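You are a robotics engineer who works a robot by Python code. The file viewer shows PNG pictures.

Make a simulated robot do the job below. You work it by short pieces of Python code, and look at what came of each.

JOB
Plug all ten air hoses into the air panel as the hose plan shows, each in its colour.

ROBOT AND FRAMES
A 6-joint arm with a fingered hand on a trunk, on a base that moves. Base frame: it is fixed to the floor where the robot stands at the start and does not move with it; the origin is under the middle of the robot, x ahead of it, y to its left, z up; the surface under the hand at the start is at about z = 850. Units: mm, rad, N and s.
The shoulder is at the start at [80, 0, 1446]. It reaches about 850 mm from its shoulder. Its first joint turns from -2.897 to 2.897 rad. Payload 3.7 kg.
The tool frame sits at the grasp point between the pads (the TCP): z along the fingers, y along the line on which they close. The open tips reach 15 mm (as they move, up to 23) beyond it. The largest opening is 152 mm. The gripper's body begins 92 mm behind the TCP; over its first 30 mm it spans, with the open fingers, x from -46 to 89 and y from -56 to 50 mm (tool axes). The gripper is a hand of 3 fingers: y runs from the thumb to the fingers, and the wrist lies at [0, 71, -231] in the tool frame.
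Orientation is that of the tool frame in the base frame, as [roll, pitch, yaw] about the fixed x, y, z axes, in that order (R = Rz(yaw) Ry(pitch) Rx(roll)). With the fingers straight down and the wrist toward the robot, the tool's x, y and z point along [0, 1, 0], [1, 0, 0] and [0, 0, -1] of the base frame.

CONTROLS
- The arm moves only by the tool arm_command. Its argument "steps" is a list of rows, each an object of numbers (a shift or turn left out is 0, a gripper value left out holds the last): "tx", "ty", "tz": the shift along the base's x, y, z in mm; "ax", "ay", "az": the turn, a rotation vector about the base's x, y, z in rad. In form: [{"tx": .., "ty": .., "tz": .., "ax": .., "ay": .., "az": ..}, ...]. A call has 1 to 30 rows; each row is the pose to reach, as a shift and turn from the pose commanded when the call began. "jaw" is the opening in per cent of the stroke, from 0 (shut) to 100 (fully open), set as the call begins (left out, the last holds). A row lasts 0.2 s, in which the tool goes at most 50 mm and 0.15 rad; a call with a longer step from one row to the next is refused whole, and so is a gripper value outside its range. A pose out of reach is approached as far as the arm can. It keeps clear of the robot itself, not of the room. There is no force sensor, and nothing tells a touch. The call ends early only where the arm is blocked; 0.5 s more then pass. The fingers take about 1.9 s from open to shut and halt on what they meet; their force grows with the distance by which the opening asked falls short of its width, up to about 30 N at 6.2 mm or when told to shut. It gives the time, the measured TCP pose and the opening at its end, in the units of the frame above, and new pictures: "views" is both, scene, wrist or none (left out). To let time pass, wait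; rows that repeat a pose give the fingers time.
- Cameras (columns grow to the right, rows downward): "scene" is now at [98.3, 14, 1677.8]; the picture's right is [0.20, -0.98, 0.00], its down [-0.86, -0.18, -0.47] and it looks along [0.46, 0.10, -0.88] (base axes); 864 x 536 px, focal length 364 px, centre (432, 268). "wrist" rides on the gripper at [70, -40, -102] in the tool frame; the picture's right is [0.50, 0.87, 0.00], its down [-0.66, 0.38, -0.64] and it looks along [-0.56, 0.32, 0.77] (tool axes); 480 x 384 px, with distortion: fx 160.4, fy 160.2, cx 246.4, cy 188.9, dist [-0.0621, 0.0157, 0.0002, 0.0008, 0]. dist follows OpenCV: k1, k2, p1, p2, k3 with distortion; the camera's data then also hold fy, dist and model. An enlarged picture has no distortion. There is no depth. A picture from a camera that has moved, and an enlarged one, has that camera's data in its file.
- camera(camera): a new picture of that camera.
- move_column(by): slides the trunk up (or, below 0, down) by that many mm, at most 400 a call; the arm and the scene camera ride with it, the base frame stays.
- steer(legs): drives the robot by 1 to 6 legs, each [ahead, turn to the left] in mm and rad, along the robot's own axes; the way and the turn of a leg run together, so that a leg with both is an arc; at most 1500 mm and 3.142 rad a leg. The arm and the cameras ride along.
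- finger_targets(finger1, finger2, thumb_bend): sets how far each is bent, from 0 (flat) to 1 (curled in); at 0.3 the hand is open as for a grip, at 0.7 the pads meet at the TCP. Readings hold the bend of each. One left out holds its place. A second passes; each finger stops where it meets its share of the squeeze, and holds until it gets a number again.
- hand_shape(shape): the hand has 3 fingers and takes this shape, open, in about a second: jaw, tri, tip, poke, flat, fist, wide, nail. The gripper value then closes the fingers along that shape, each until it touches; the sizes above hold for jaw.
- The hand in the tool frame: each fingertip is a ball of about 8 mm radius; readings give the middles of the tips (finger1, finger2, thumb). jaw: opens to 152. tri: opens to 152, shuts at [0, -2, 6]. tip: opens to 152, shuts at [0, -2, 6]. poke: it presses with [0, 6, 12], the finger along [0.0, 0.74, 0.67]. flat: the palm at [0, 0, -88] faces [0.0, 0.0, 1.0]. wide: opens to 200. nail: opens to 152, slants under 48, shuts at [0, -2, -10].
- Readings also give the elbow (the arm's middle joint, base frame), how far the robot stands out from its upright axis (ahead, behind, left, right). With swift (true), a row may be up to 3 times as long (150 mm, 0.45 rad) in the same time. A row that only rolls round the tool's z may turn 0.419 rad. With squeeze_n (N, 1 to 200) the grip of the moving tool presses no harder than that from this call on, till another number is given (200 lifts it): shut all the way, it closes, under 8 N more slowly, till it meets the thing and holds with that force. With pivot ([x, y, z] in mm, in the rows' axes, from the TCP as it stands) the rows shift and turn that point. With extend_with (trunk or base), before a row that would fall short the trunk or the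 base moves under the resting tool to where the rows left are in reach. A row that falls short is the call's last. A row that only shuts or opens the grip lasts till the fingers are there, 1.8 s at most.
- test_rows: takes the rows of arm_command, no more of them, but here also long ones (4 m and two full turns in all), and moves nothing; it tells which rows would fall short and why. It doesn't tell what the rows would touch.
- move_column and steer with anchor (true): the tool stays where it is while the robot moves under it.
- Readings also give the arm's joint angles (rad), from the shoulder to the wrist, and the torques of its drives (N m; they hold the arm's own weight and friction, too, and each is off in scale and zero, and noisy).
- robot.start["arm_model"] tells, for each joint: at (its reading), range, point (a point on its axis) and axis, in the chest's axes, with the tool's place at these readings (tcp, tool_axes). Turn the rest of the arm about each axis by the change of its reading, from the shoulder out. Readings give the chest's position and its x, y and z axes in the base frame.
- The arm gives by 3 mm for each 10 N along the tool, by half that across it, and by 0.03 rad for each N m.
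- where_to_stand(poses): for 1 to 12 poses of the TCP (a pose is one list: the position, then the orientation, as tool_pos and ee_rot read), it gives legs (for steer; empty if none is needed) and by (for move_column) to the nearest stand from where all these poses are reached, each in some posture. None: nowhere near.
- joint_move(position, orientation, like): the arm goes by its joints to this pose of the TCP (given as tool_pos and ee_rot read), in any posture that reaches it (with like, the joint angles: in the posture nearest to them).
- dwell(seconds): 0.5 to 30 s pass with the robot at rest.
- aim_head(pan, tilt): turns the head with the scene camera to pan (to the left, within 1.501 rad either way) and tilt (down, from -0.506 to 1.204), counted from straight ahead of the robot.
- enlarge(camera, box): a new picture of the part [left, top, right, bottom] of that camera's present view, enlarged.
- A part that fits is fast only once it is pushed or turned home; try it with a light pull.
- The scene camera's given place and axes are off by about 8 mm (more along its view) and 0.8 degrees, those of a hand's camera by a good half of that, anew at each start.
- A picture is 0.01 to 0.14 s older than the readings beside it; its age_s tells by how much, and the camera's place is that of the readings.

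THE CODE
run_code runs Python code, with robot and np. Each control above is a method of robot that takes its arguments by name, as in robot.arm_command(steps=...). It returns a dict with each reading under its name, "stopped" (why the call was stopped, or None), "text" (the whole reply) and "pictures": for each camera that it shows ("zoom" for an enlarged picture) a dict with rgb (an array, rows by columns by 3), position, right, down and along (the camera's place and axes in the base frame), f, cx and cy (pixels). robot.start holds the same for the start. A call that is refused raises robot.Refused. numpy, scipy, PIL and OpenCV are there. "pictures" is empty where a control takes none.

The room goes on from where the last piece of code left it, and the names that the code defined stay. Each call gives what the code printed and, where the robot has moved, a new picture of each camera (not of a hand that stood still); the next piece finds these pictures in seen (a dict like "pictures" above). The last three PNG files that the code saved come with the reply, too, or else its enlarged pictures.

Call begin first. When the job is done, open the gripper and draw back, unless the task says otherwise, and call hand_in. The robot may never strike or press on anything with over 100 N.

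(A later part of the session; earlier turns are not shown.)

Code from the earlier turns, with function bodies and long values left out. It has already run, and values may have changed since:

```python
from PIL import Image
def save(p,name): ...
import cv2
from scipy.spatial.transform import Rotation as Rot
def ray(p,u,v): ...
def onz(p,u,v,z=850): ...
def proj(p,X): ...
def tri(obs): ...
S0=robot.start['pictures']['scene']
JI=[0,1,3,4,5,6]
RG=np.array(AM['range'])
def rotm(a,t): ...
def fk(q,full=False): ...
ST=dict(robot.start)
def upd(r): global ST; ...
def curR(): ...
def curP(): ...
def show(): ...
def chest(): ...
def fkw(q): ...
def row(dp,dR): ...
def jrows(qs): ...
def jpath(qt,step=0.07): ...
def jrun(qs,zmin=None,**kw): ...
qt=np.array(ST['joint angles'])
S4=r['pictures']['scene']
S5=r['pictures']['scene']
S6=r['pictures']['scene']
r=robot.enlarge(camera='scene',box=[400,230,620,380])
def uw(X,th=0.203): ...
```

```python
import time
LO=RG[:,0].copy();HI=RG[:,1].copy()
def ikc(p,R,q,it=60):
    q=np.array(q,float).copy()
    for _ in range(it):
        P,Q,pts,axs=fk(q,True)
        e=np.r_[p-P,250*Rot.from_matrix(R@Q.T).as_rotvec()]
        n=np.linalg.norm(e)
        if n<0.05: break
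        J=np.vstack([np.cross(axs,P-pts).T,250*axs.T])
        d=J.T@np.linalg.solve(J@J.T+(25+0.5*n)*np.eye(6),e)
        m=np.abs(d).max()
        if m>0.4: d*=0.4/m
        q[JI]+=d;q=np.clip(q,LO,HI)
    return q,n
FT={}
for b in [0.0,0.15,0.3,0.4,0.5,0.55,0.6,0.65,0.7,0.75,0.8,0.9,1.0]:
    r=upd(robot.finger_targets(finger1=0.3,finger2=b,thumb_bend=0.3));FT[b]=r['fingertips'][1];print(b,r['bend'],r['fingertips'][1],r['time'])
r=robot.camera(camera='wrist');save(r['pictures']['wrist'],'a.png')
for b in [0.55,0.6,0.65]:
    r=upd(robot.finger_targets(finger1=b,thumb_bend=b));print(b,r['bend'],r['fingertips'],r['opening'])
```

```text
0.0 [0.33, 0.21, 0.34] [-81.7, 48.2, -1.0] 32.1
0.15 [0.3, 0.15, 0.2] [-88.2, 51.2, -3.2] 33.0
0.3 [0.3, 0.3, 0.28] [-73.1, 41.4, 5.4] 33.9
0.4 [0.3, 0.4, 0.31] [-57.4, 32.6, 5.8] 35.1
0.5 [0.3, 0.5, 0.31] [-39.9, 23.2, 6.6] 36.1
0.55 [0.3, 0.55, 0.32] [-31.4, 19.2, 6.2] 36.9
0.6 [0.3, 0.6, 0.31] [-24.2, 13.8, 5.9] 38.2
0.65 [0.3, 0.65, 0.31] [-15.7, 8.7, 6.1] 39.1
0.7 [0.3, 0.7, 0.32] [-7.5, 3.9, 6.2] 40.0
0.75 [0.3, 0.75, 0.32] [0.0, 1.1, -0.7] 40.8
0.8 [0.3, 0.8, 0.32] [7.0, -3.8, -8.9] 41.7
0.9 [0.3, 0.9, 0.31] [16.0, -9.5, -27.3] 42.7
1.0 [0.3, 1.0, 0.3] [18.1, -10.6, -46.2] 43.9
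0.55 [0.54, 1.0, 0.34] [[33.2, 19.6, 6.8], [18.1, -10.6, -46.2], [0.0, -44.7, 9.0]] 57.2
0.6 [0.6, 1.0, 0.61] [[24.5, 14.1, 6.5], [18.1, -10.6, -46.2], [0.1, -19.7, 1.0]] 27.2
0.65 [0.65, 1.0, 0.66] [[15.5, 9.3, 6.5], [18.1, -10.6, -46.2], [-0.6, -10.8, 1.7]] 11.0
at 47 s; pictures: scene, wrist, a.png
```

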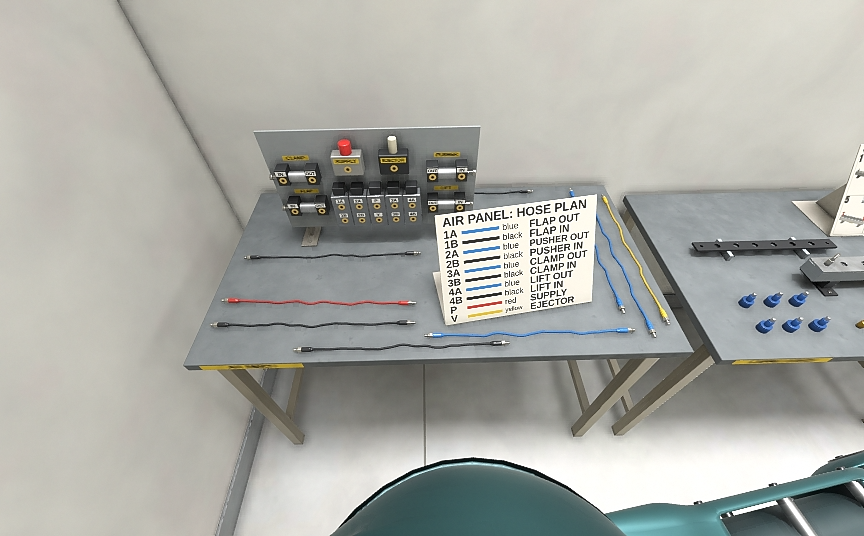

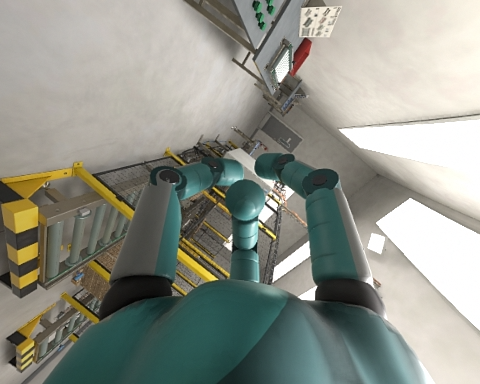

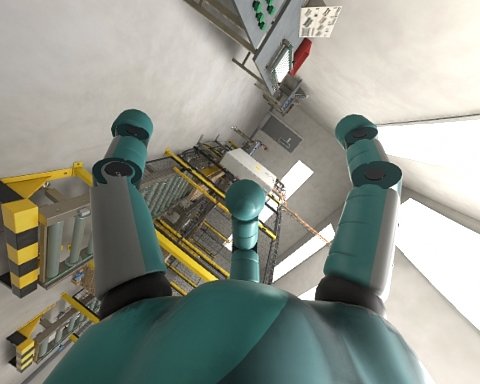

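```python
upd(robot.finger_targets(finger1=0.45,finger2=0.45,thumb_bend=0.45));upd(robot.dwell(seconds=1))
for b in [0.5,0.55,0.6,0.65,0.7,0.8,0.9,1.0]:
    r=upd(robot.finger_targets(thumb_bend=b));r=upd(robot.dwell(seconds=0.5));print(b,r['bend'],r['fingertips'])
upd(robot.finger_targets(finger1=0.65,finger2=0.65));print(ST['fingertips'])
qt=np.array([0.55,0.75,0,1.6,-1.5,-1.4,0.0])
qs=jpath(qt);P=np.array([fkw(x)[0] for x in qs]);print(P[::3].round(),fkw(qt))
```

```text
0.5 [0.45, 0.45, 0.5] [[47.9, 27.1, 6.6], [-47.6, 28.4, 5.5], [-0.2, -47.7, 6.6]]
0.55 [0.45, 0.45, 0.55] [[47.9, 27.1, 6.6], [-47.6, 28.4, 5.5], [-0.1, -37.5, 6.0]]
0.6 [0.45, 0.45, 0.6] [[47.9, 27.1, 6.6], [-47.6, 28.4, 5.5], [-0.3, -27.1, 6.1]]
0.65 [0.45, 0.45, 0.65] [[47.9, 27.1, 6.6], [-47.6, 28.4, 5.5], [-0.1, -18.3, 5.9]]
0.7 [0.45, 0.45, 0.7] [[47.9, 27.1, 6.6], [-47.6, 28.4, 5.5], [0.3, -8.2, 6.0]]
0.8 [0.45, 0.45, 0.82] [[47.9, 27.1, 6.6], [-47.6, 28.4, 5.5], [-0.2, 12.2, -13.4]]
0.9 [0.45, 0.45, 0.93] [[47.9, 27.1, 6.6], [-47.6, 28.4, 5.5], [0.2, 23.1, -28.3]]
1.0 [0.45, 0.45, 1.0] [[47.9, 27.1, 6.6], [-47.6, 28.4, 5.5], [-0.6, 29.8, -39.9]]
[[15.4, 9.5, 5.9], [-15.8, 8.2, 6.0], [-0.1, 28.1, -40.1]]
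[[   7. -704. 1358.]
 [  26. -695. 1357.]
 [  44. -679. 1363.]
 [  61. -655. 1376.]
 [  78. -622. 1394.]
 [  93. -582. 1415.]
 [ 106. -533. 1438.]
 [ 115. -477. 1461.]] (array([ 114.832, -477.363, 1461.06 ]), array([[ 0.629,  0.765,  0.139],
       [-0.317,  0.416, -0.852],
       [-0.71 ,  0.492,  0.504]]))
at 63 s; pictures: scene, wrist
```

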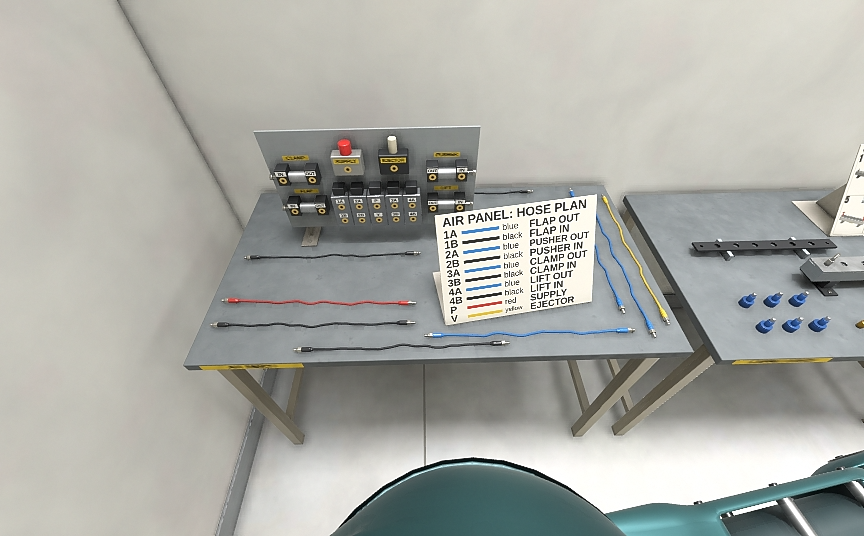

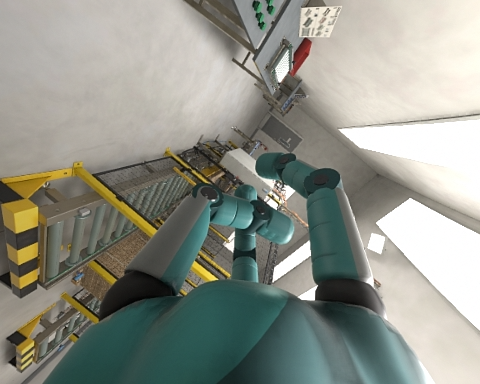

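```python
qt=np.array([0.5,0.8,0,1.5,-1.57,-1.3,0.0])
for cand in ([0.5,0.8,0,1.3,1.57,-1.3,0.0],[0.5,0.8,0,1.3,1.57,-1.3,1.5],[0.5,0.8,0,1.3,1.57,-1.3,-1.5],[0.5,0.8,0,1.3,-1.57,-1.3,1.5],[0.5,0.8,0,1.3,-1.57,-1.3,-1.5]):
    p,R=fkw(np.array(cand));print(cand,p.round(),R.T.round(2).tolist())
```

```text
[0.5, 0.8, 0, 1.3, 1.57, -1.3, 0.0] [ 393. -153. 1411.] [[-0.44, 0.25, 0.86], [0.02, -0.96, 0.29], [0.9, 0.14, 0.42]]
[0.5, 0.8, 0, 1.3, 1.57, -1.3, 1.5] [ 383. -120. 1288.] [[0.56, -0.62, 0.55], [-0.07, -0.69, -0.72], [0.83, 0.36, -0.43]]
[0.5, 0.8, 0, 1.3, 1.57, -1.3, -1.5] [ 300.  -73. 1450.] [[-0.62, 0.66, -0.42], [-0.74, -0.31, 0.6], [0.26, 0.68, 0.68]]
[0.5, 0.8, 0, 1.3, -1.57, -1.3, 1.5] [  90. -442. 1450.] [[0.88, -0.2, 0.42], [-0.11, 0.79, 0.6], [-0.45, -0.58, 0.68]]
[0.5, 0.8, 0, 1.3, -1.57, -1.3, -1.5] [ 173. -489. 1288.] [[-0.82, 0.16, -0.55], [0.56, 0.41, -0.72], [0.11, -0.9, -0.43]]
at 63 s; pictures: none, as the robot has not moved
```

```python
qt=np.array([0.6,0.8,0,1.5,1.57,-1.4,1.5])
qs=jpath(qt);P=np.array([fkw(x)[0] for x in qs]);print(P[::3].round())
jrun(qs,zmin=1250);show()
r=upd(robot.aim_head(pan=-0.15,tilt=0.6));S=r['pictures']['scene']
def zoomat(X,half=40,cam='scene',base=None):
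    p=base if base is not None else robot.camera(camera=cam)['pictures'][cam]
    u,v=proj(p,X);H,W=p['rgb'].shape[:2];hh=half*H/W
    u=min(max(u,half),W-half);v=min(max(v,hh),H-hh)
    return robot.enlarge(camera=cam,box=[float(u-half),float(v-hh),float(u+half),float(v+hh)])['pictures']['zoom']
z=zoomat(curP()-80*curR()[:,2],130)
```

```text
[[  29. -696. 1358.]
 [ 108. -657. 1349.]
 [ 179. -604. 1342.]
 [ 240. -540. 1334.]
 [ 291. -464. 1329.]
 [ 327. -378. 1327.]
 [ 347. -286. 1329.]
 [ 347. -191. 1337.]]
{'time': 67.7, 'tool_pos': [341.0, -157.2, 1339.8], 'ee_rot': [-2.112, -0.782, -0.854], 'opening': 37.2, 'bend': [0.65, 0.65, 1.0], 'joint angles': [0.599, 0.796, 0.0, 1.506, 1.571, -1.4, 1.506], 'robot x, y, heading': [-338.8, 4.9, -0.019], 'chest position': [-339.9, 3.0, 1446.5], 'stopped': None}
at 69 s; pictures: scene, wrist, 079_zoom.png
```

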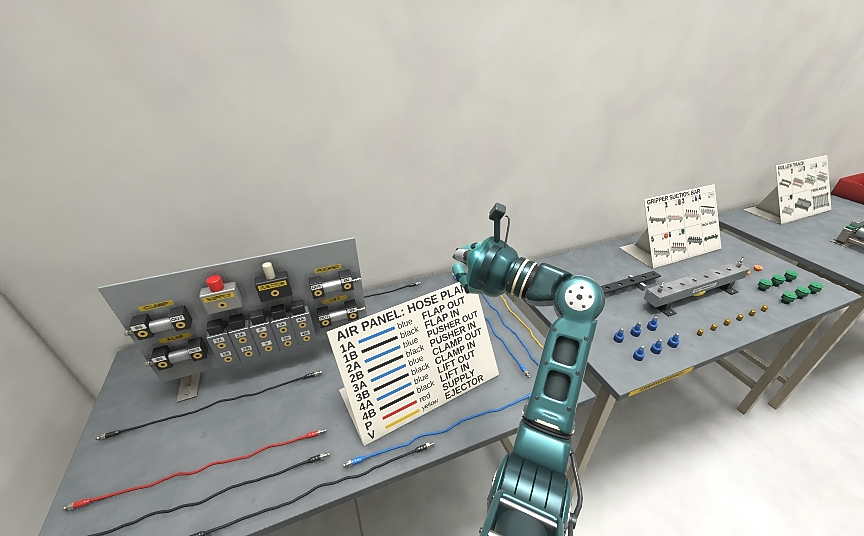

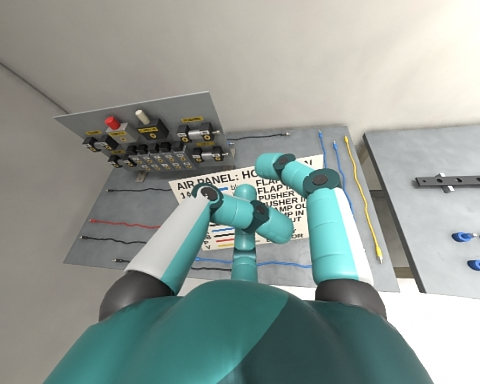

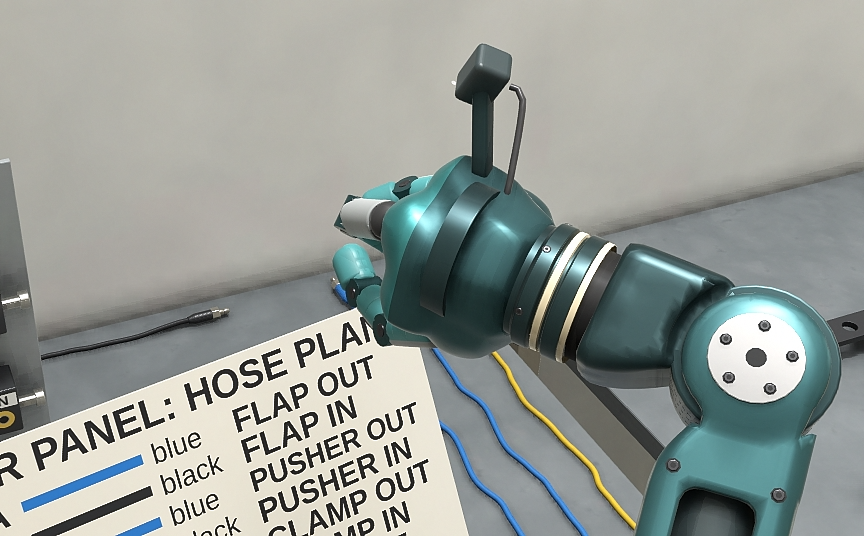

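```python
TH=0.203
RT=rotm(np.array([0,0,1.]),TH)   # table->base
def W(u,w=None,z=None):
    return RT@(np.array(u,float) if w is None else np.array([u,w,z],float))
def U(X): return np.asarray(X,float)@RT
def boxd(P,lo,hi):
    lo=np.array(lo,float);hi=np.array(hi,float)
    q=np.maximum(lo-P,P-hi);return np.linalg.norm(np.maximum(q,0),axis=1)+np.minimum(q.max(1),0)
SIGN=dict(BL=np.array([322,25,850.]),BR=np.array([375,-402,850.]),TL=np.array([468,45,1112.]))
def signd(P):
    a=SIGN['BR']-SIGN['BL'];L=np.linalg.norm(a);a=a/L
    b=SIGN['TL']-SIGN['BL'];b=b-a*(a@b);H=np.linalg.norm(b);b=b/H;n=np.cross(a,b)
    Q=(P-SIGN['BL'])@np.array([a,b,n]).T
    d1=boxd(Q,[0,0,-4],[L,H,4])
    f=np.cross([0,0,1.],a);f=f*np.sign(f[0])
    Q2=(P-SIGN['BL'])@np.array([a,f,[0,0,1.]]).T
    d2=boxd(Q2,[0,60,0],[L,150,100])
    return np.minimum(np.minimum(d1,d2),boxd(Q2,[0,0,0],[L,192,5]))
OBS={'table':([214,-624,800],[950,678,850]),'plate':([675,-85,850],[705,510,1240]),'parts':([618,-70,925],[690,510,1205]),
     'wallL':([-3000,800,0],[3000,2000,3000]),'wallB':([1010,-3000,0],[2000,3000,3000]),'table2':([200,-2200,800],[960,-660,900])}
def fingerpts(ang,b):
    # (radial, z) of base, knuckle, second joint, tip
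    tb=[0.3,0.6,0.7,0.8,1.0]
    tip=(np.interp(b,tb,[84,28,8,-8,-25]),np.interp(b,tb,[6,6,6,-9,-43]))
    dip=(np.interp(b,tb,[72,39,22,10,-10]),np.interp(b,tb,[-10,-6,-4,-9,-30]))
    pip=(np.interp(b,tb,[58,52,42,33,20]),np.interp(b,tb,[-36,-30,-28,-27,-30]))
    base=(33,-88);d=np.array([np.cos(ang),np.sin(ang)])
    out=[]
    for A,B,ra,rb in ((base,pip,12,10),(pip,dip,10,9),(dip,tip,9,8)):
        for s in (0.33,0.66,1): 
            r=A[0]+(B[0]-A[0])*s;z=A[1]+(B[1]-A[1])*s;out.append([r*d[0],r*d[1],z,ra+(rb-ra)*s])
    return out
def handpts(bend=None):
    b=bend if bend is not None else ST['bend']
    H=fingerpts(np.pi/6,b[0])+fingerpts(5*np.pi/6,b[1])+fingerpts(-np.pi/2,b[2])
    H+=[[0,-5,-125,50],[0,-30,-108,26],[25,18,-108,28],[-25,18,-108,28],[0,8,-152,42],[0,28,-180,36],[0,50,-205,38],[74,-43,-110,20],[55,-32,-115,14]]
    return np.array(H,float)
def bodypts(q,ch=None,bend=None):
    c,C=ch if ch is not None else chest()
    p,R,pts,axs=fk(q,True);H=handpts(bend)
    sh,el,wr=pts[1],pts[2],pts[4]
    A=[np.r_[sh+(el-sh)*s,68] for s in (0.3,0.5,0.7,0.85,1)]+[np.r_[el+(wr-el)*s,50] for s in (0.2,0.4,0.6,0.8,1)]
    A=np.vstack([A,np.c_[p+H[:,:3]@R.T,H[:,3]]])
    A[:,:3]=U(c+A[:,:3]@C.T);return A
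def clear(q,ch=None,bend=None,skipf=False):
    A=bodypts(q,ch,bend);idx=np.arange(len(A))
    if skipf: idx=np.r_[0:10,37:len(A)];A=A[idx]
    best=(1e9,'',0)
    for n,d in [(n,boxd(A[:,:3],*b)) for n,b in OBS.items()]+[('sign',signd(A[:,:3]))]:
        d=d-A[:,3];i=d.argmin()
        if d[i]<best[0]: best=(round(float(d[i]),1),n,int(idx[i]))
    return best
def pathclear(qs,**k): return min(clear(q,**k) for q in qs)
def jgo(qt,margin=25,**kw):
    qs=jpath(qt);c=pathclear(qs)
    assert c[0]>margin,('path too near',c)
    return jrun(qs,**kw)
def rob():
    x,y,h=ST['robot x, y, heading'];a=U([x,y,0]);return np.array([a[0],a[1],h-TH])
def wrap(a): return (a+np.pi)%(2*np.pi)-np.pi
def drive(legs):
    r=upd(robot.steer(legs=[[float(a),float(b)] for a,b in legs]))
    if r['stopped']: print('STOP',r['stopped'])
    return r
print(rob(),clear(np.array(ST['joint angles'])))
QT=np.array([0.3,0.55,0,2.25,1.57,-1.4,1.5]);print(U(fkw(QT)[0]),pathclear(jpath(QT)))
jgo(QT);show();print(ST['stands out'])
```

```text
[-330.855   73.104   -0.222] (277.5, 'sign', 27)
[ 228.969   27.366 1418.859] (281.1, 'sign', 27)
{'time': 71.5, 'tool_pos': [220.6, 71.0, 1414.9], 'ee_rot': [-1.712, -1.256, -0.911], 'opening': 37.3, 'bend': [0.65, 0.65, 1.0], 'joint angles': [0.305, 0.541, 0.0, 2.244, 1.578, -1.398, 1.48], 'robot x, y, heading': [-338.8, 4.9, -0.019], 'chest position': [-339.0, 4.1, 1445.2], 'stopped': None}
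[583.0, 268.0, 304.0, 304.0]
at 71 s; pictures: scene, wrist
```

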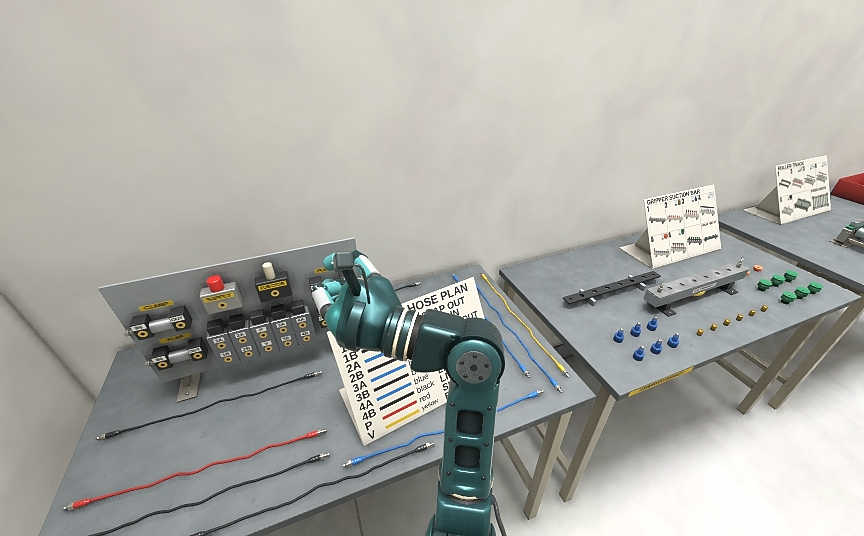

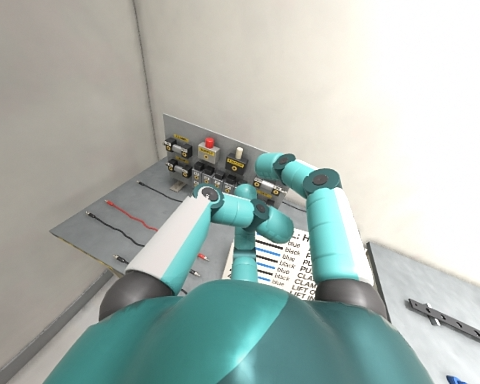

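```python
def goto(u,w,h=0.0):
    r0=rob();d=np.array([u,w])-r0[:2];L=np.linalg.norm(d);a=np.arctan2(d[1],d[0])
    if L<8: return drive([[0,wrap(h-r0[2])]])
    if abs(wrap(a-r0[2]))+abs(wrap(h-a))>abs(wrap(a+np.pi-r0[2]))+abs(wrap(h-a-np.pi)): a=wrap(a+np.pi);L=-L
    if abs(wrap(a-r0[2]))>0.01: drive([[0,wrap(a-r0[2])]])
    drive([[L,0]])
    if abs(wrap(h-rob()[2]))>0.01: drive([[0,wrap(h-rob()[2])]])
    print('rob',rob())
t0=time.time();goto(-50,190);print(time.time()-t0);show()
rng=np.random.default_rng(0)
def ikall(pT,RTl,ch=None,n=24,seed=None):
    c,C=ch if ch is not None else chest()
    p=C.T@(W(pT)-c);R=C.T@RT@RTl;out=[]
    seeds=[np.array(ST['joint angles'])] if seed is None else [seed]
    a=-np.arctan2(p[1],p[0]-80)
    for j5 in (-2.4,-1.2,0,1.2,2.4):
        for j6 in (-1.2,0.5):
            for j7 in (-2,0,2): seeds.append(np.array([a,0.7,0,1.2,j5,j6,j7]))
    for s in seeds[:n+8]:
        q,e=ikc(p,R,s,40)
        if e<0.5 and not any(np.abs(q-o).max()<0.05 for o in out): out.append(q)
    return out
def lim(q): return float(np.minimum(q-LO,HI-q)[JI].min())
CAMP=np.array([70,-40,-102.]);CAMR=np.array([[0.5,0.866,0],[-0.663,0.383,-0.643],[-0.557,0.321,0.766]]).T
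def campose(pos,along,down):
    a=np.array(along,float);a/=np.linalg.norm(a);d=np.array(down,float);d-=a*(a@d);d/=np.linalg.norm(d)
    Rc=np.array([np.cross(d,a),d,a]).T;R=Rot.from_matrix(Rc@CAMR.T).as_matrix();return np.array(pos,float)-R@CAMP,R
for pos,al in (([690,200,1470],[-0.15,0,-1]),([700,200,1480],[0,0,-1])):
    p,R=campose(pos,al,[-1,0,0])
    for q in ikall(p,R): print(pos,q.round(2),round(lim(q),2),clear(q),pathclear(jpath(q)))
```

```text
rob [-51.286 181.874  -0.013]
9.112738132476807
{'time': 78.3, 'tool_pos': [443.5, 348.3, 1415.7], 'ee_rot': [-1.718, -1.252, -0.697], 'opening': 37.4, 'bend': [0.65, 0.65, 1.0], 'joint angles': [0.305, 0.543, 0.0, 2.244, 1.578, -1.398, 1.484], 'robot x, y, heading': [-86.9, 167.8, 0.19], 'chest position': [-89.3, 165.9, 1445.7], 'stopped': None}
[690, 200, 1470] [ 0.07  1.11  0.    1.42  0.66 -1.61  2.19] 0.4 (79.3, 'plate', 27) (79.3, 'plate', 27)
[700, 200, 1480] [ 0.07  1.08  0.    1.41  0.67 -1.46  2.08] 0.55 (85.3, 'plate', 24) (85.3, 'plate', 24)
at 78 s; pictures: scene, wrist
```

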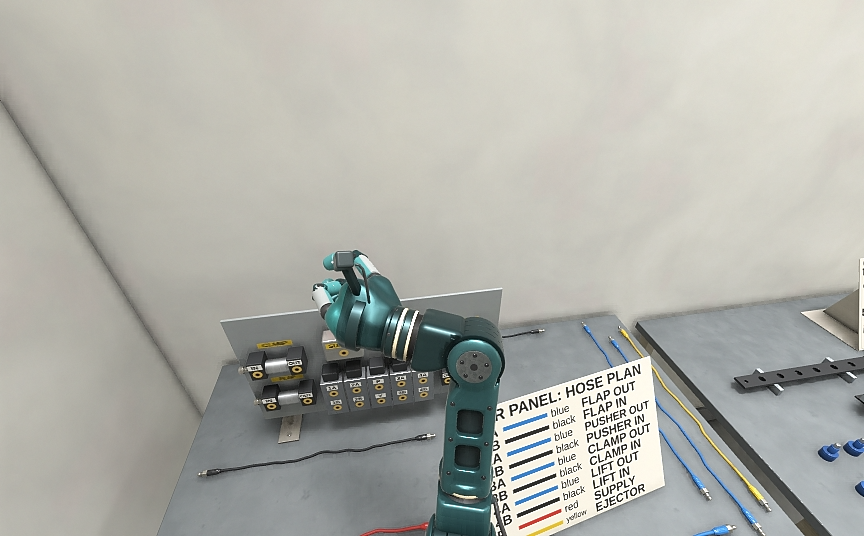

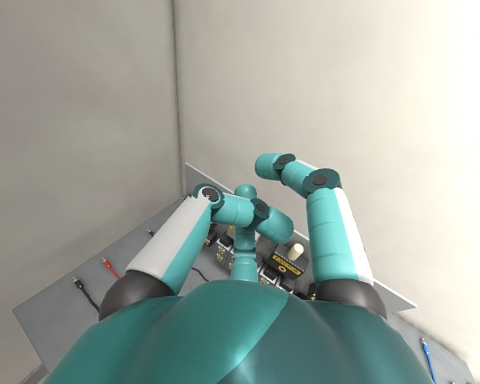

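```python
p,R=campose([720,200,1490],[0,0,-1],[-1,0,0]);q=ikall(p,R)[0]
jgo(q);show()
Wa=robot.camera(camera='wrist')['pictures']['wrist']
r=robot.enlarge(camera='wrist',box=[110,40,380,256])
upd(robot.aim_head(pan=0,tilt=1.0))
```

```text
{'time': 81.5, 'tool_pos': [668.4, 341.9, 1358.0], 'ee_rot': [-2.743, -0.586, -0.443], 'opening': 37.4, 'bend': [0.65, 0.65, 0.99], 'joint angles': [0.068, 1.152, 0.0, 1.274, 0.674, -1.403, 2.042], 'robot x, y, heading': [-86.9, 167.8, 0.19], 'chest position': [-89.8, 166.8, 1446.7], 'stopped': None}
at 83 s; pictures: scene, wrist, 089_zoom.png
```

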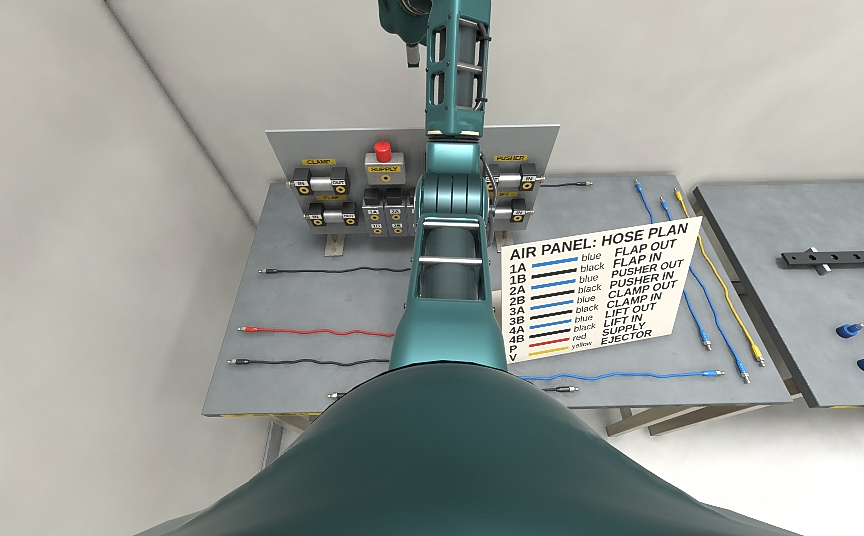

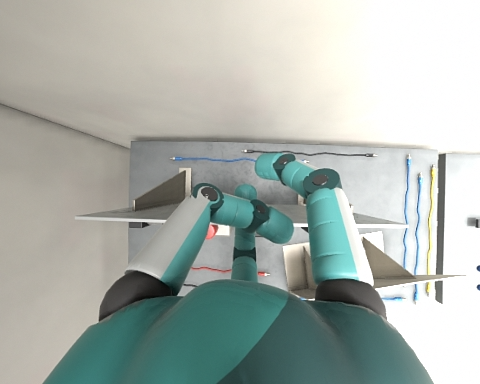

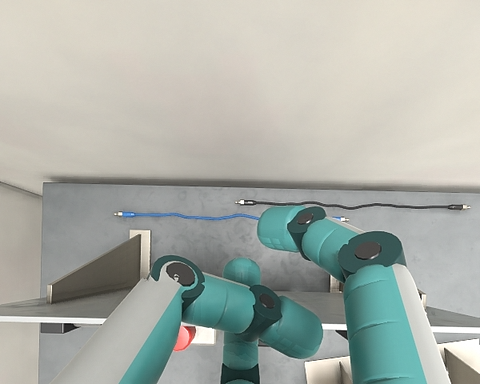

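```python
upd(robot.finger_targets(finger1=0.3,finger2=0.3,thumb_bend=0.3));upd(robot.dwell(seconds=1.5))
TOP=[]
for pos in ([740,330,1490],[740,-60,1490],[560,-200,1500]):
    p,R=campose(pos,[0,0,-1],[-1,0,0]);sol=ikall(p,R)
    if not sol: print('no',pos);continue
    jgo(sol[0]);t0=time.time()
    w=robot.camera(camera='wrist')['pictures']['wrist'];t1=time.time()
    z1=robot.enlarge(camera='wrist',box=[100,100,260,228])['pictures']['zoom'];z2=robot.enlarge(camera='wrist',box=[230,100,390,228])['pictures']['zoom']
    print(t1-t0,time.time()-t1);TOP.append((w,z1,z2))
    Image.fromarray(np.hstack([w['rgb'],z1['rgb'],z2['rgb']])).save('t%d.png'%len(TOP))
```

```text
1.0050525665283203 1.3219053745269775
no [740, -60, 1490]
1.0166115760803223 1.364436388015747
at 91 s; pictures: scene, wrist, t1.png, t2.png
```

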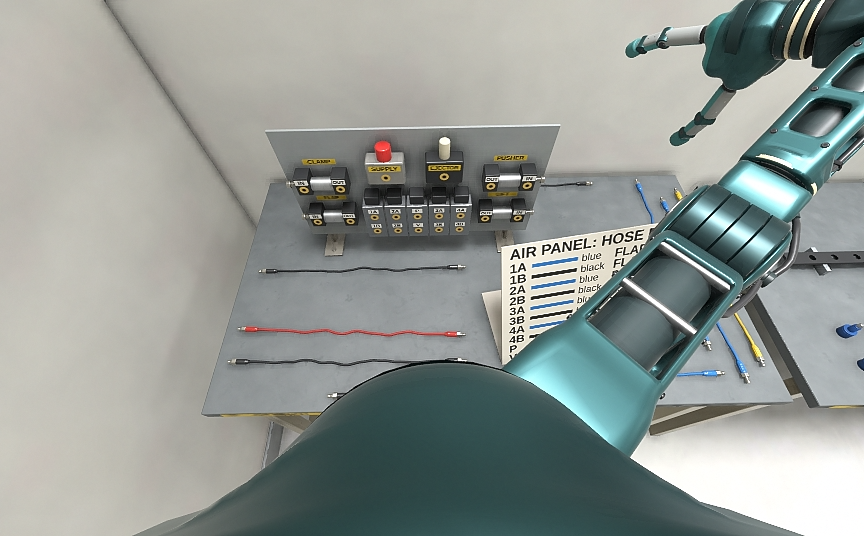

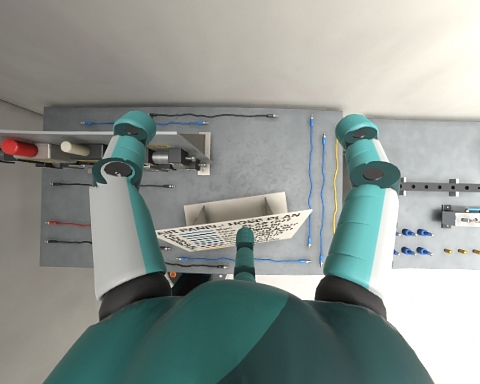

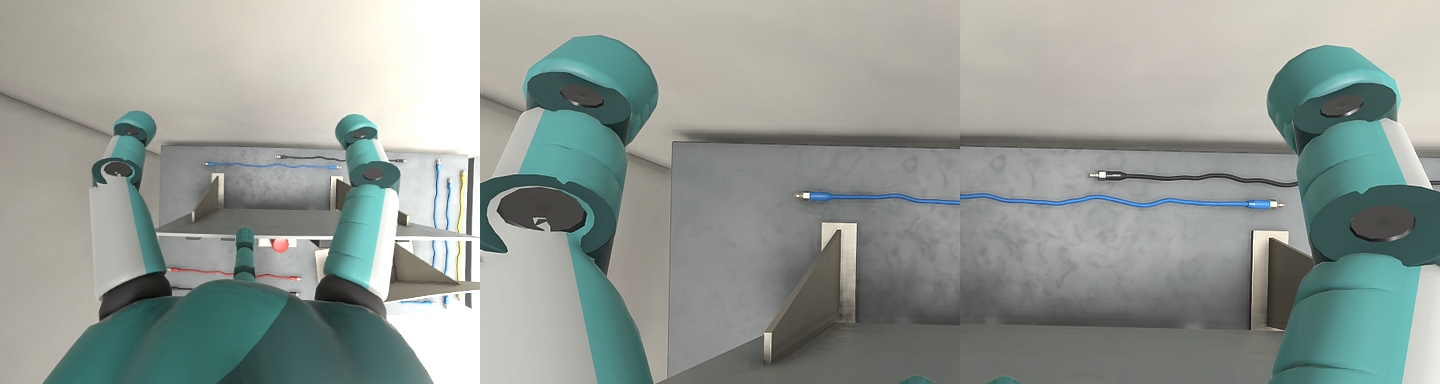

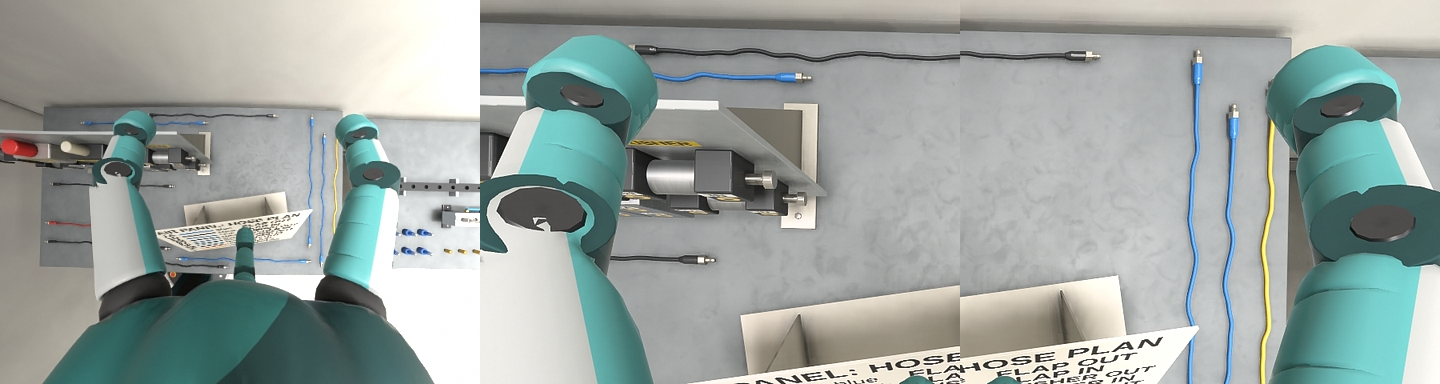

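```python
for n,p,uv in [('blueL',TOP[0][1],(316,195)),('blueR',TOP[0][2],(325,205)),('blueR',TOP[1][1],(333,77)),('blackR',TOP[1][2],(140,57)),('blackL',TOP[0][2],(129,175)),('footR back',TOP[1][1],(338,103)),('footR front',TOP[1][1],(335,229)),('footL back',TOP[0][1],(342,222)),('BR',TOP[1][2],(331,38)),('BL',TOP[0][1],(192,141)),('sbase L',TOP[1][1],(261,314)),('sbase R',TOP[1][2],(157,276))]:
    print(n,U(onz(p,*uv,856)).round())
for pos,al in (([100,-420,1300],[-0.1,1,-0.5]),([150,-380,1250],[-0.2,1,-0.5])):
  for dn in ([0,0,-1],[-1,0,0],[1,0,0],[-1,0,-1],[1,0,-1]):
    p,R=campose(pos,al,dn)
    for q in ikall(p,R): print(pos,dn,q.round(2),round(lim(q),2),clear(q),pathclear(jpath(q)))
```

```text
blueL [842. 506. 856.]
blueR [826. -49. 856.]
blueR [833. -55. 856.]
blackR [ 860. -338.  856.]
blackL [868. 222. 856.]
footR back [796. -62. 856.]
footR front [616. -58. 856.]
footL back [804. 470. 856.]
BR [ 888. -611.  856.]
BL [917. 678. 856.]
sbase L [496.  47. 856.]
sbase R [ 549. -362.  856.]
at 91 s; pictures: none, as the robot has not moved
```

```python
best=[]
tgt=np.array([30,180,950.])
for _ in range(20000):
    q=np.array([rng.uniform(1.2,2.0),rng.uniform(0.6,1.6),0,rng.uniform(0.1,1.5),rng.uniform(-1,1),rng.uniform(-1.95,-1),rng.uniform(-2.8,2.8)])
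    p,R=fkw(q);cp=U(p+R@CAMP);Rc=RT.T@R@CAMR;d=tgt-cp;c=Rc.T@d
    if c[2]<=0: continue
    s=np.hypot(c[0]/c[2],c[1]/c[2]+0.4)+abs(cp[0]-60)/300+abs(cp[2]-1050)/600
    best.append((s,q))
best.sort(key=lambda a:a[0])
for s,q in best[:4]:
    p,R=fkw(q);print(round(s,2),q.round(2),U(p+R@CAMP).round(),U(p).round(),pathclear(jpath(q)))
```

```text
0.24 [ 1.5   1.04  0.    0.14  0.43 -1.87  2.34] [  82. -288. 1006.] [  63. -162. 1034.] (85.2, 'sign', 36)
0.3 [ 1.59  0.91  0.    0.56  0.55 -1.88  2.65] [  47. -330. 1027.] [  72. -203. 1037.] (103.9, 'sign', 36)
0.34 [ 1.38  1.01  0.    0.26  0.3  -1.94  2.56] [ 104. -281. 1015.] [  89. -157. 1050.] (74.4, 'sign', 36)
0.34 [ 1.34  0.91  0.    0.33  0.24 -1.79  2.79] [ 104. -271.  979.] [ 114. -143. 1002.] (53.9, 'sign', 36)
at 91 s; pictures: none, as the robot has not moved
```

```python
jgo(np.array([1.6,1.2,0,0.5,0.55,-1.6,2.5]))
jgo(best[1][1]);show()
Wb=robot.camera(camera='wrist')['pictures']['wrist']
im=cv2.resize(Wb['rgb'],None,fx=2,fy=2,interpolation=cv2.INTER_CUBIC)
r0=rob()
for z in range(500,1500,100):
    for du in (0,100,200):
        u,v=proj(Wb,W(r0[0]+du,r0[1],z))*2
        if abs(u)<2000 and abs(v)<2000: cv2.circle(im,(int(u),int(v)),3,(255,0,0),-1);cv2.putText(im,'%d,%d'%(du,z),(int(u)+3,int(v)),0,0.35,(255,255,0),1)
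Image.fromarray(im).save('a.png')
```

```text
{'time': 96.3, 'tool_pos': [114.9, -184.1, 1034.7], 'ee_rot': [2.346, 0.678, -2.453], 'opening': 130.7, 'bend': [0.3, 0.3, 0.3], 'joint angles': [1.585, 0.927, 0.0, 0.513, 0.545, -1.861, 2.639], 'robot x, y, heading': [-86.9, 167.8, 0.19], 'chest position': [-90.6, 167.0, 1446.3], 'stopped': None}
at 96 s; pictures: scene, wrist, a.png
```

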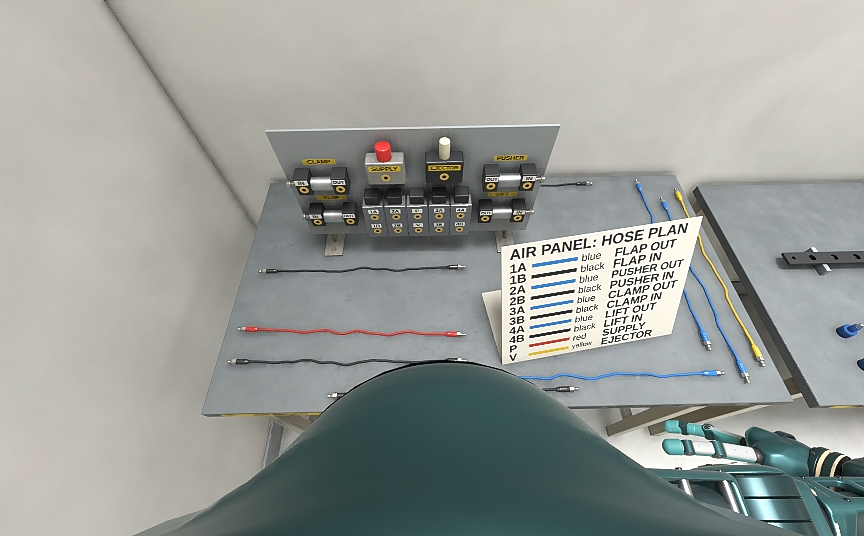

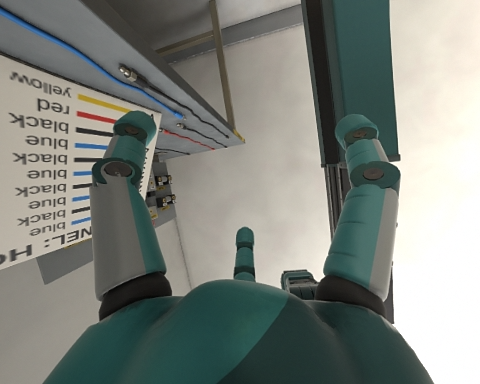

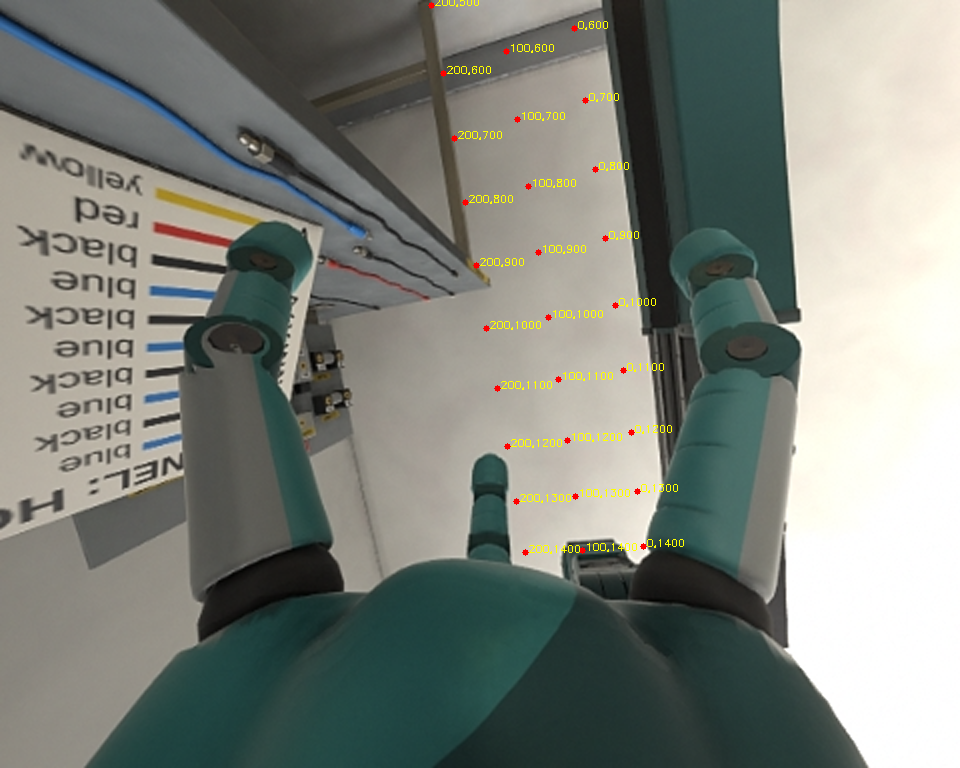

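```python
Z0=dict(S0);Z0.update(f=926.3,cx=716.6,cy=504.3)
PX={'CLAMP IN':(155,272),'CLAMP OUT':(252,272),'FLAP IN':(220,354),'FLAP OUT':(308,353),'SUPPLY':(365,242),'EJECTOR':(522,240),'PUSHER OUT':(655,267),'PUSHER IN':(754,266),'LIFT OUT':(664,349),'LIFT IN':(750,349),'1A':(367,344),'2A':(424,343),'P':(481,343),'3A':(540,342),'4A':(598,341),'1B':(386,378),'2B':(440,377),'V':(494,377),'3B':(548,376),'4B':(602,376)}
def onu(p,uu,vv,u0):
    o,d=ray(p,uu,vv);o=U(o);d=U(d);return o+d*(u0-o[0])/d[0]
PORT={k:onu(Z0,*v,622) for k,v in PX.items()}
for k,v in PORT.items(): print(k,v.round())
za=robot.enlarge(camera='scene',box=[280,140,424,229])['pictures']['zoom']
zb=robot.enlarge(camera='scene',box=[350,170,494,259])['pictures']['zoom']
jgo(np.array([1.6,1.2,0,0.5,0.55,-1.6,2.5]))
jgo(np.array([1.2,0.9,0,1.9,0.9,-1.2,2.0]))
p,R=campose([400,210,1200],[1,0,-0.75],[0,0,-1])
for q in ikall(p,R): print(q.round(2),round(lim(q),2),clear(q),pathclear(jpath(q)))
```

```text
CLAMP IN [ 622.  450. 1105.]
CLAMP OUT [ 622.  371. 1104.]
FLAP IN [622. 448. 997.]
FLAP OUT [622. 367. 998.]
SUPPLY [ 622.  268. 1138.]
EJECTOR [ 622.  145. 1140.]
PUSHER OUT [ 622.   43. 1110.]
PUSHER IN [ 622.  -37. 1111.]
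LIFT OUT [ 622.   41. 1003.]
LIFT IN [ 622.  -37. 1003.]
1A [ 622.  309. 1011.]
2A [ 622.  257. 1012.]
P [ 622.  206. 1012.]
3A [ 622.  152. 1014.]
4A [ 622.  100. 1015.]
1B [622. 308. 959.]
2B [622. 256. 961.]
V [622. 205. 961.]
3B [622. 153. 962.]
4B [622. 102. 962.]
[ 0.11 -0.13  0.    1.74  2.05 -0.82  0.07] 0.81 (93.1, 'parts', 27) (24.1, 'parts', 27)
at 102 s; pictures: scene, wrist, 107_zoom.png, 108_zoom.png
```

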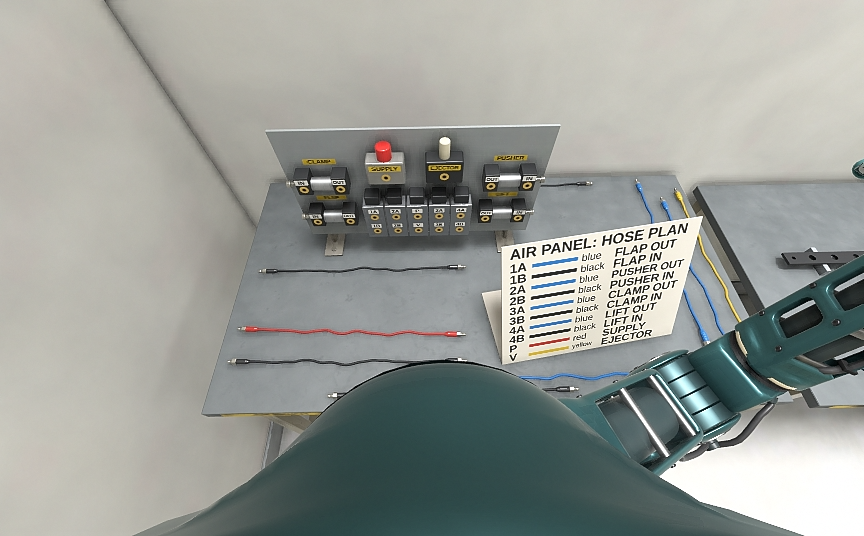

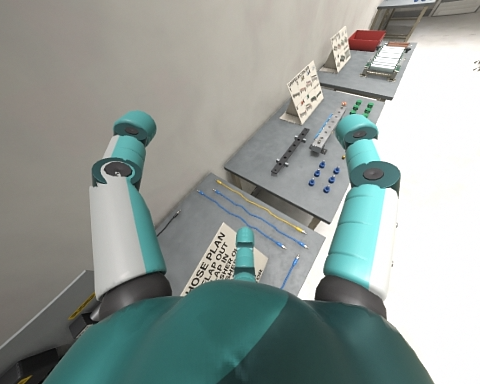

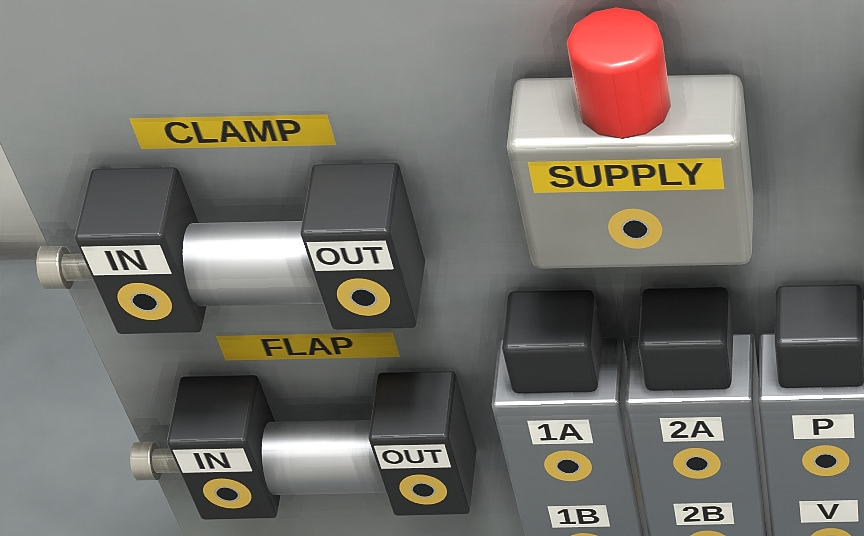

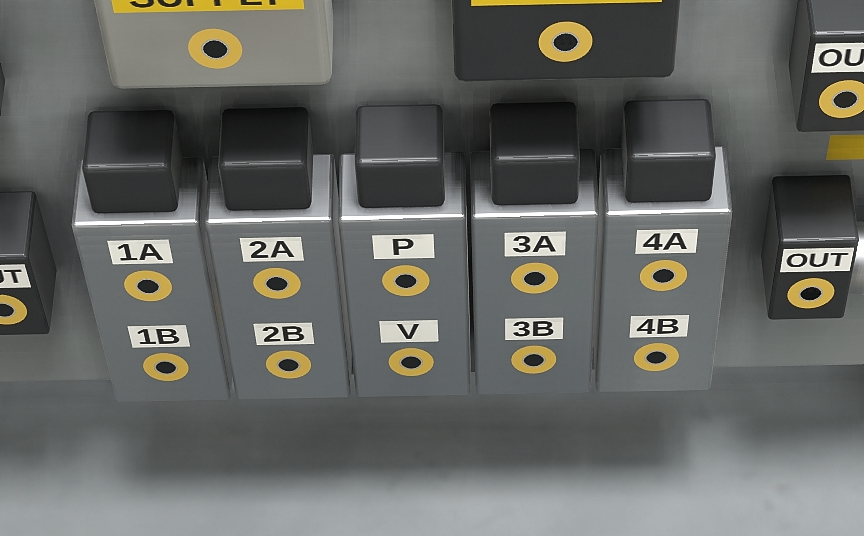

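```python
def rings(p):
    im=p['rgb'];hsv=cv2.cvtColor(cv2.GaussianBlur(im,(0,0),0.8),cv2.COLOR_RGB2HSV)
    m=((hsv[...,0]>12)&(hsv[...,0]<36)&(hsv[...,1]>75)&(hsv[...,2]>70)).astype(np.uint8)
    cs,h=cv2.findContours(m,cv2.RETR_CCOMP,cv2.CHAIN_APPROX_NONE);out=[]
    if h is None: return out
    for i,c in enumerate(cs):
        par=h[0][i][3]
        if par<0 or len(c)<10: continue
        o=cs[par];ai,ao=cv2.contourArea(c),cv2.contourArea(o)
        if not 0.15<ai/ao<0.55 or len(o)<20: continue
        e=cv2.fitEllipse(o);ei=cv2.fitEllipse(c)
        if abs(np.pi*e[1][0]*e[1][1]/4/ao-1)>0.04 or np.hypot(e[0][0]-ei[0][0],e[0][1]-ei[0][1])>0.07*max(e[1]): continue
        out.append(((e[0][0]+ei[0][0])/2+0.5,(e[0][1]+ei[0][1])/2+0.5,max(e[1]),max(ei[1])))
    return out
def plan(qt,margin=35,q=None,tries=300,**k):
    q=np.array(ST['joint angles']) if q is None else q
    def seg(a,b):
        n=max(2,int(np.abs(b-a).max()/0.06)+1);return [a+(b-a)*s for s in np.linspace(0,1,n+1)]
    m=min(margin,clear(q,**k)[0]-3,clear(qt,**k)[0]-3)
    def ok(a,b): return all(clear(x,**k)[0]>m for x in seg(a,b))
    if ok(q,qt): return [qt]
    for t in range(tries):
        s=rng.uniform(0.2,0.8);v=q+(qt-q)*s+rng.normal(0,0.15+0.5*t/tries,7)*np.array([0.6,1,0,1,0.6,0.6,0.6]);v=np.clip(v,LO+0.1,HI-0.1);v[2]=0
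        if v[1]<-0.2 or clear(v,**k)[0]<margin+20: continue
        if ok(q,v) and ok(v,qt): return [v,qt]
    raise RuntimeError('no path')
def jplan(qt,margin=35,step=0.07,**kw):
    for v in plan(np.array(qt,float),margin):
        r=jrun(jpath(v,step),**kw)
        if r['stopped']: raise RuntimeError('stopped')
    e=np.abs(np.array(ST['joint angles'])-qt).max()
    if e>0.15: print('posture differs',np.array(ST['joint angles']),qt)
    return r
def meta(): return dict(P=curP(),R=curR(),q=np.array(ST['joint angles']),head=ST['head pan, tilt'],chest=chest())
def tiles(cam,pts,half):
    b=robot.camera(camera=cam);upd(b);b=b['pictures'][cam];H,Wd=b['rgb'].shape[:2];hh=half*H/Wd
    uv=[proj(b,W(X)) for X in pts if (W(X)-b['position'])@b['along']>50];uv=[a for a in uv if 20<a[0]<Wd-20 and 20<a[1]<(H-20 if cam=='scene' else 280)];out=[]
    while uv:
        uv.sort(key=lambda a:a[0]);a=uv[0];near=[x for x in uv if x[0]-a[0]<2*half-24 and abs(x[1]-a[1])<hh-12];c=(np.min(near,0)+np.max(near,0))/2
        c=[min(max(c[0],half),Wd-half),min(max(c[1],hh),H-hh)]
        z=robot.enlarge(camera=cam,box=[c[0]-half,c[1]-hh,c[0]+half,c[1]+hh])['pictures']['zoom'];z['m']=meta();z['cam']=cam;out.append(z)
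        uv=[x for x in uv[1:] if not(abs(x[0]-c[0])<half-10 and abs(x[1]-c[1])<hh-10)]
    return b,out
CAL=[]
b,zs=tiles('scene',PORT.values(),100);CAL+=zs
p,R=campose([400,210,1200],[1,0,-0.75],[0,0,-1]);jplan(ikall(p,R)[0])
b,zs=tiles('wrist',PORT.values(),80);CAL+=zs
for z in CAL: print(z['cam'],z['f'],z['cx'],z['cy'],len(rings(z)))
Image.fromarray(np.hstack([z['rgb'] for z in zs[:3]])).save('a.png')
```

```text
scene 1574.5 641.5 538.6 16
scene 1574.5 107.2 545.9 11
wrist 448.6 515.2 272.5 7
wrist 467.2 224.6 136.2 10
wrist 449.3 -71.1 351.3 2
wrist 448.8 -84.0 155.1 4
at 109 s; pictures: scene, wrist, a.png
```

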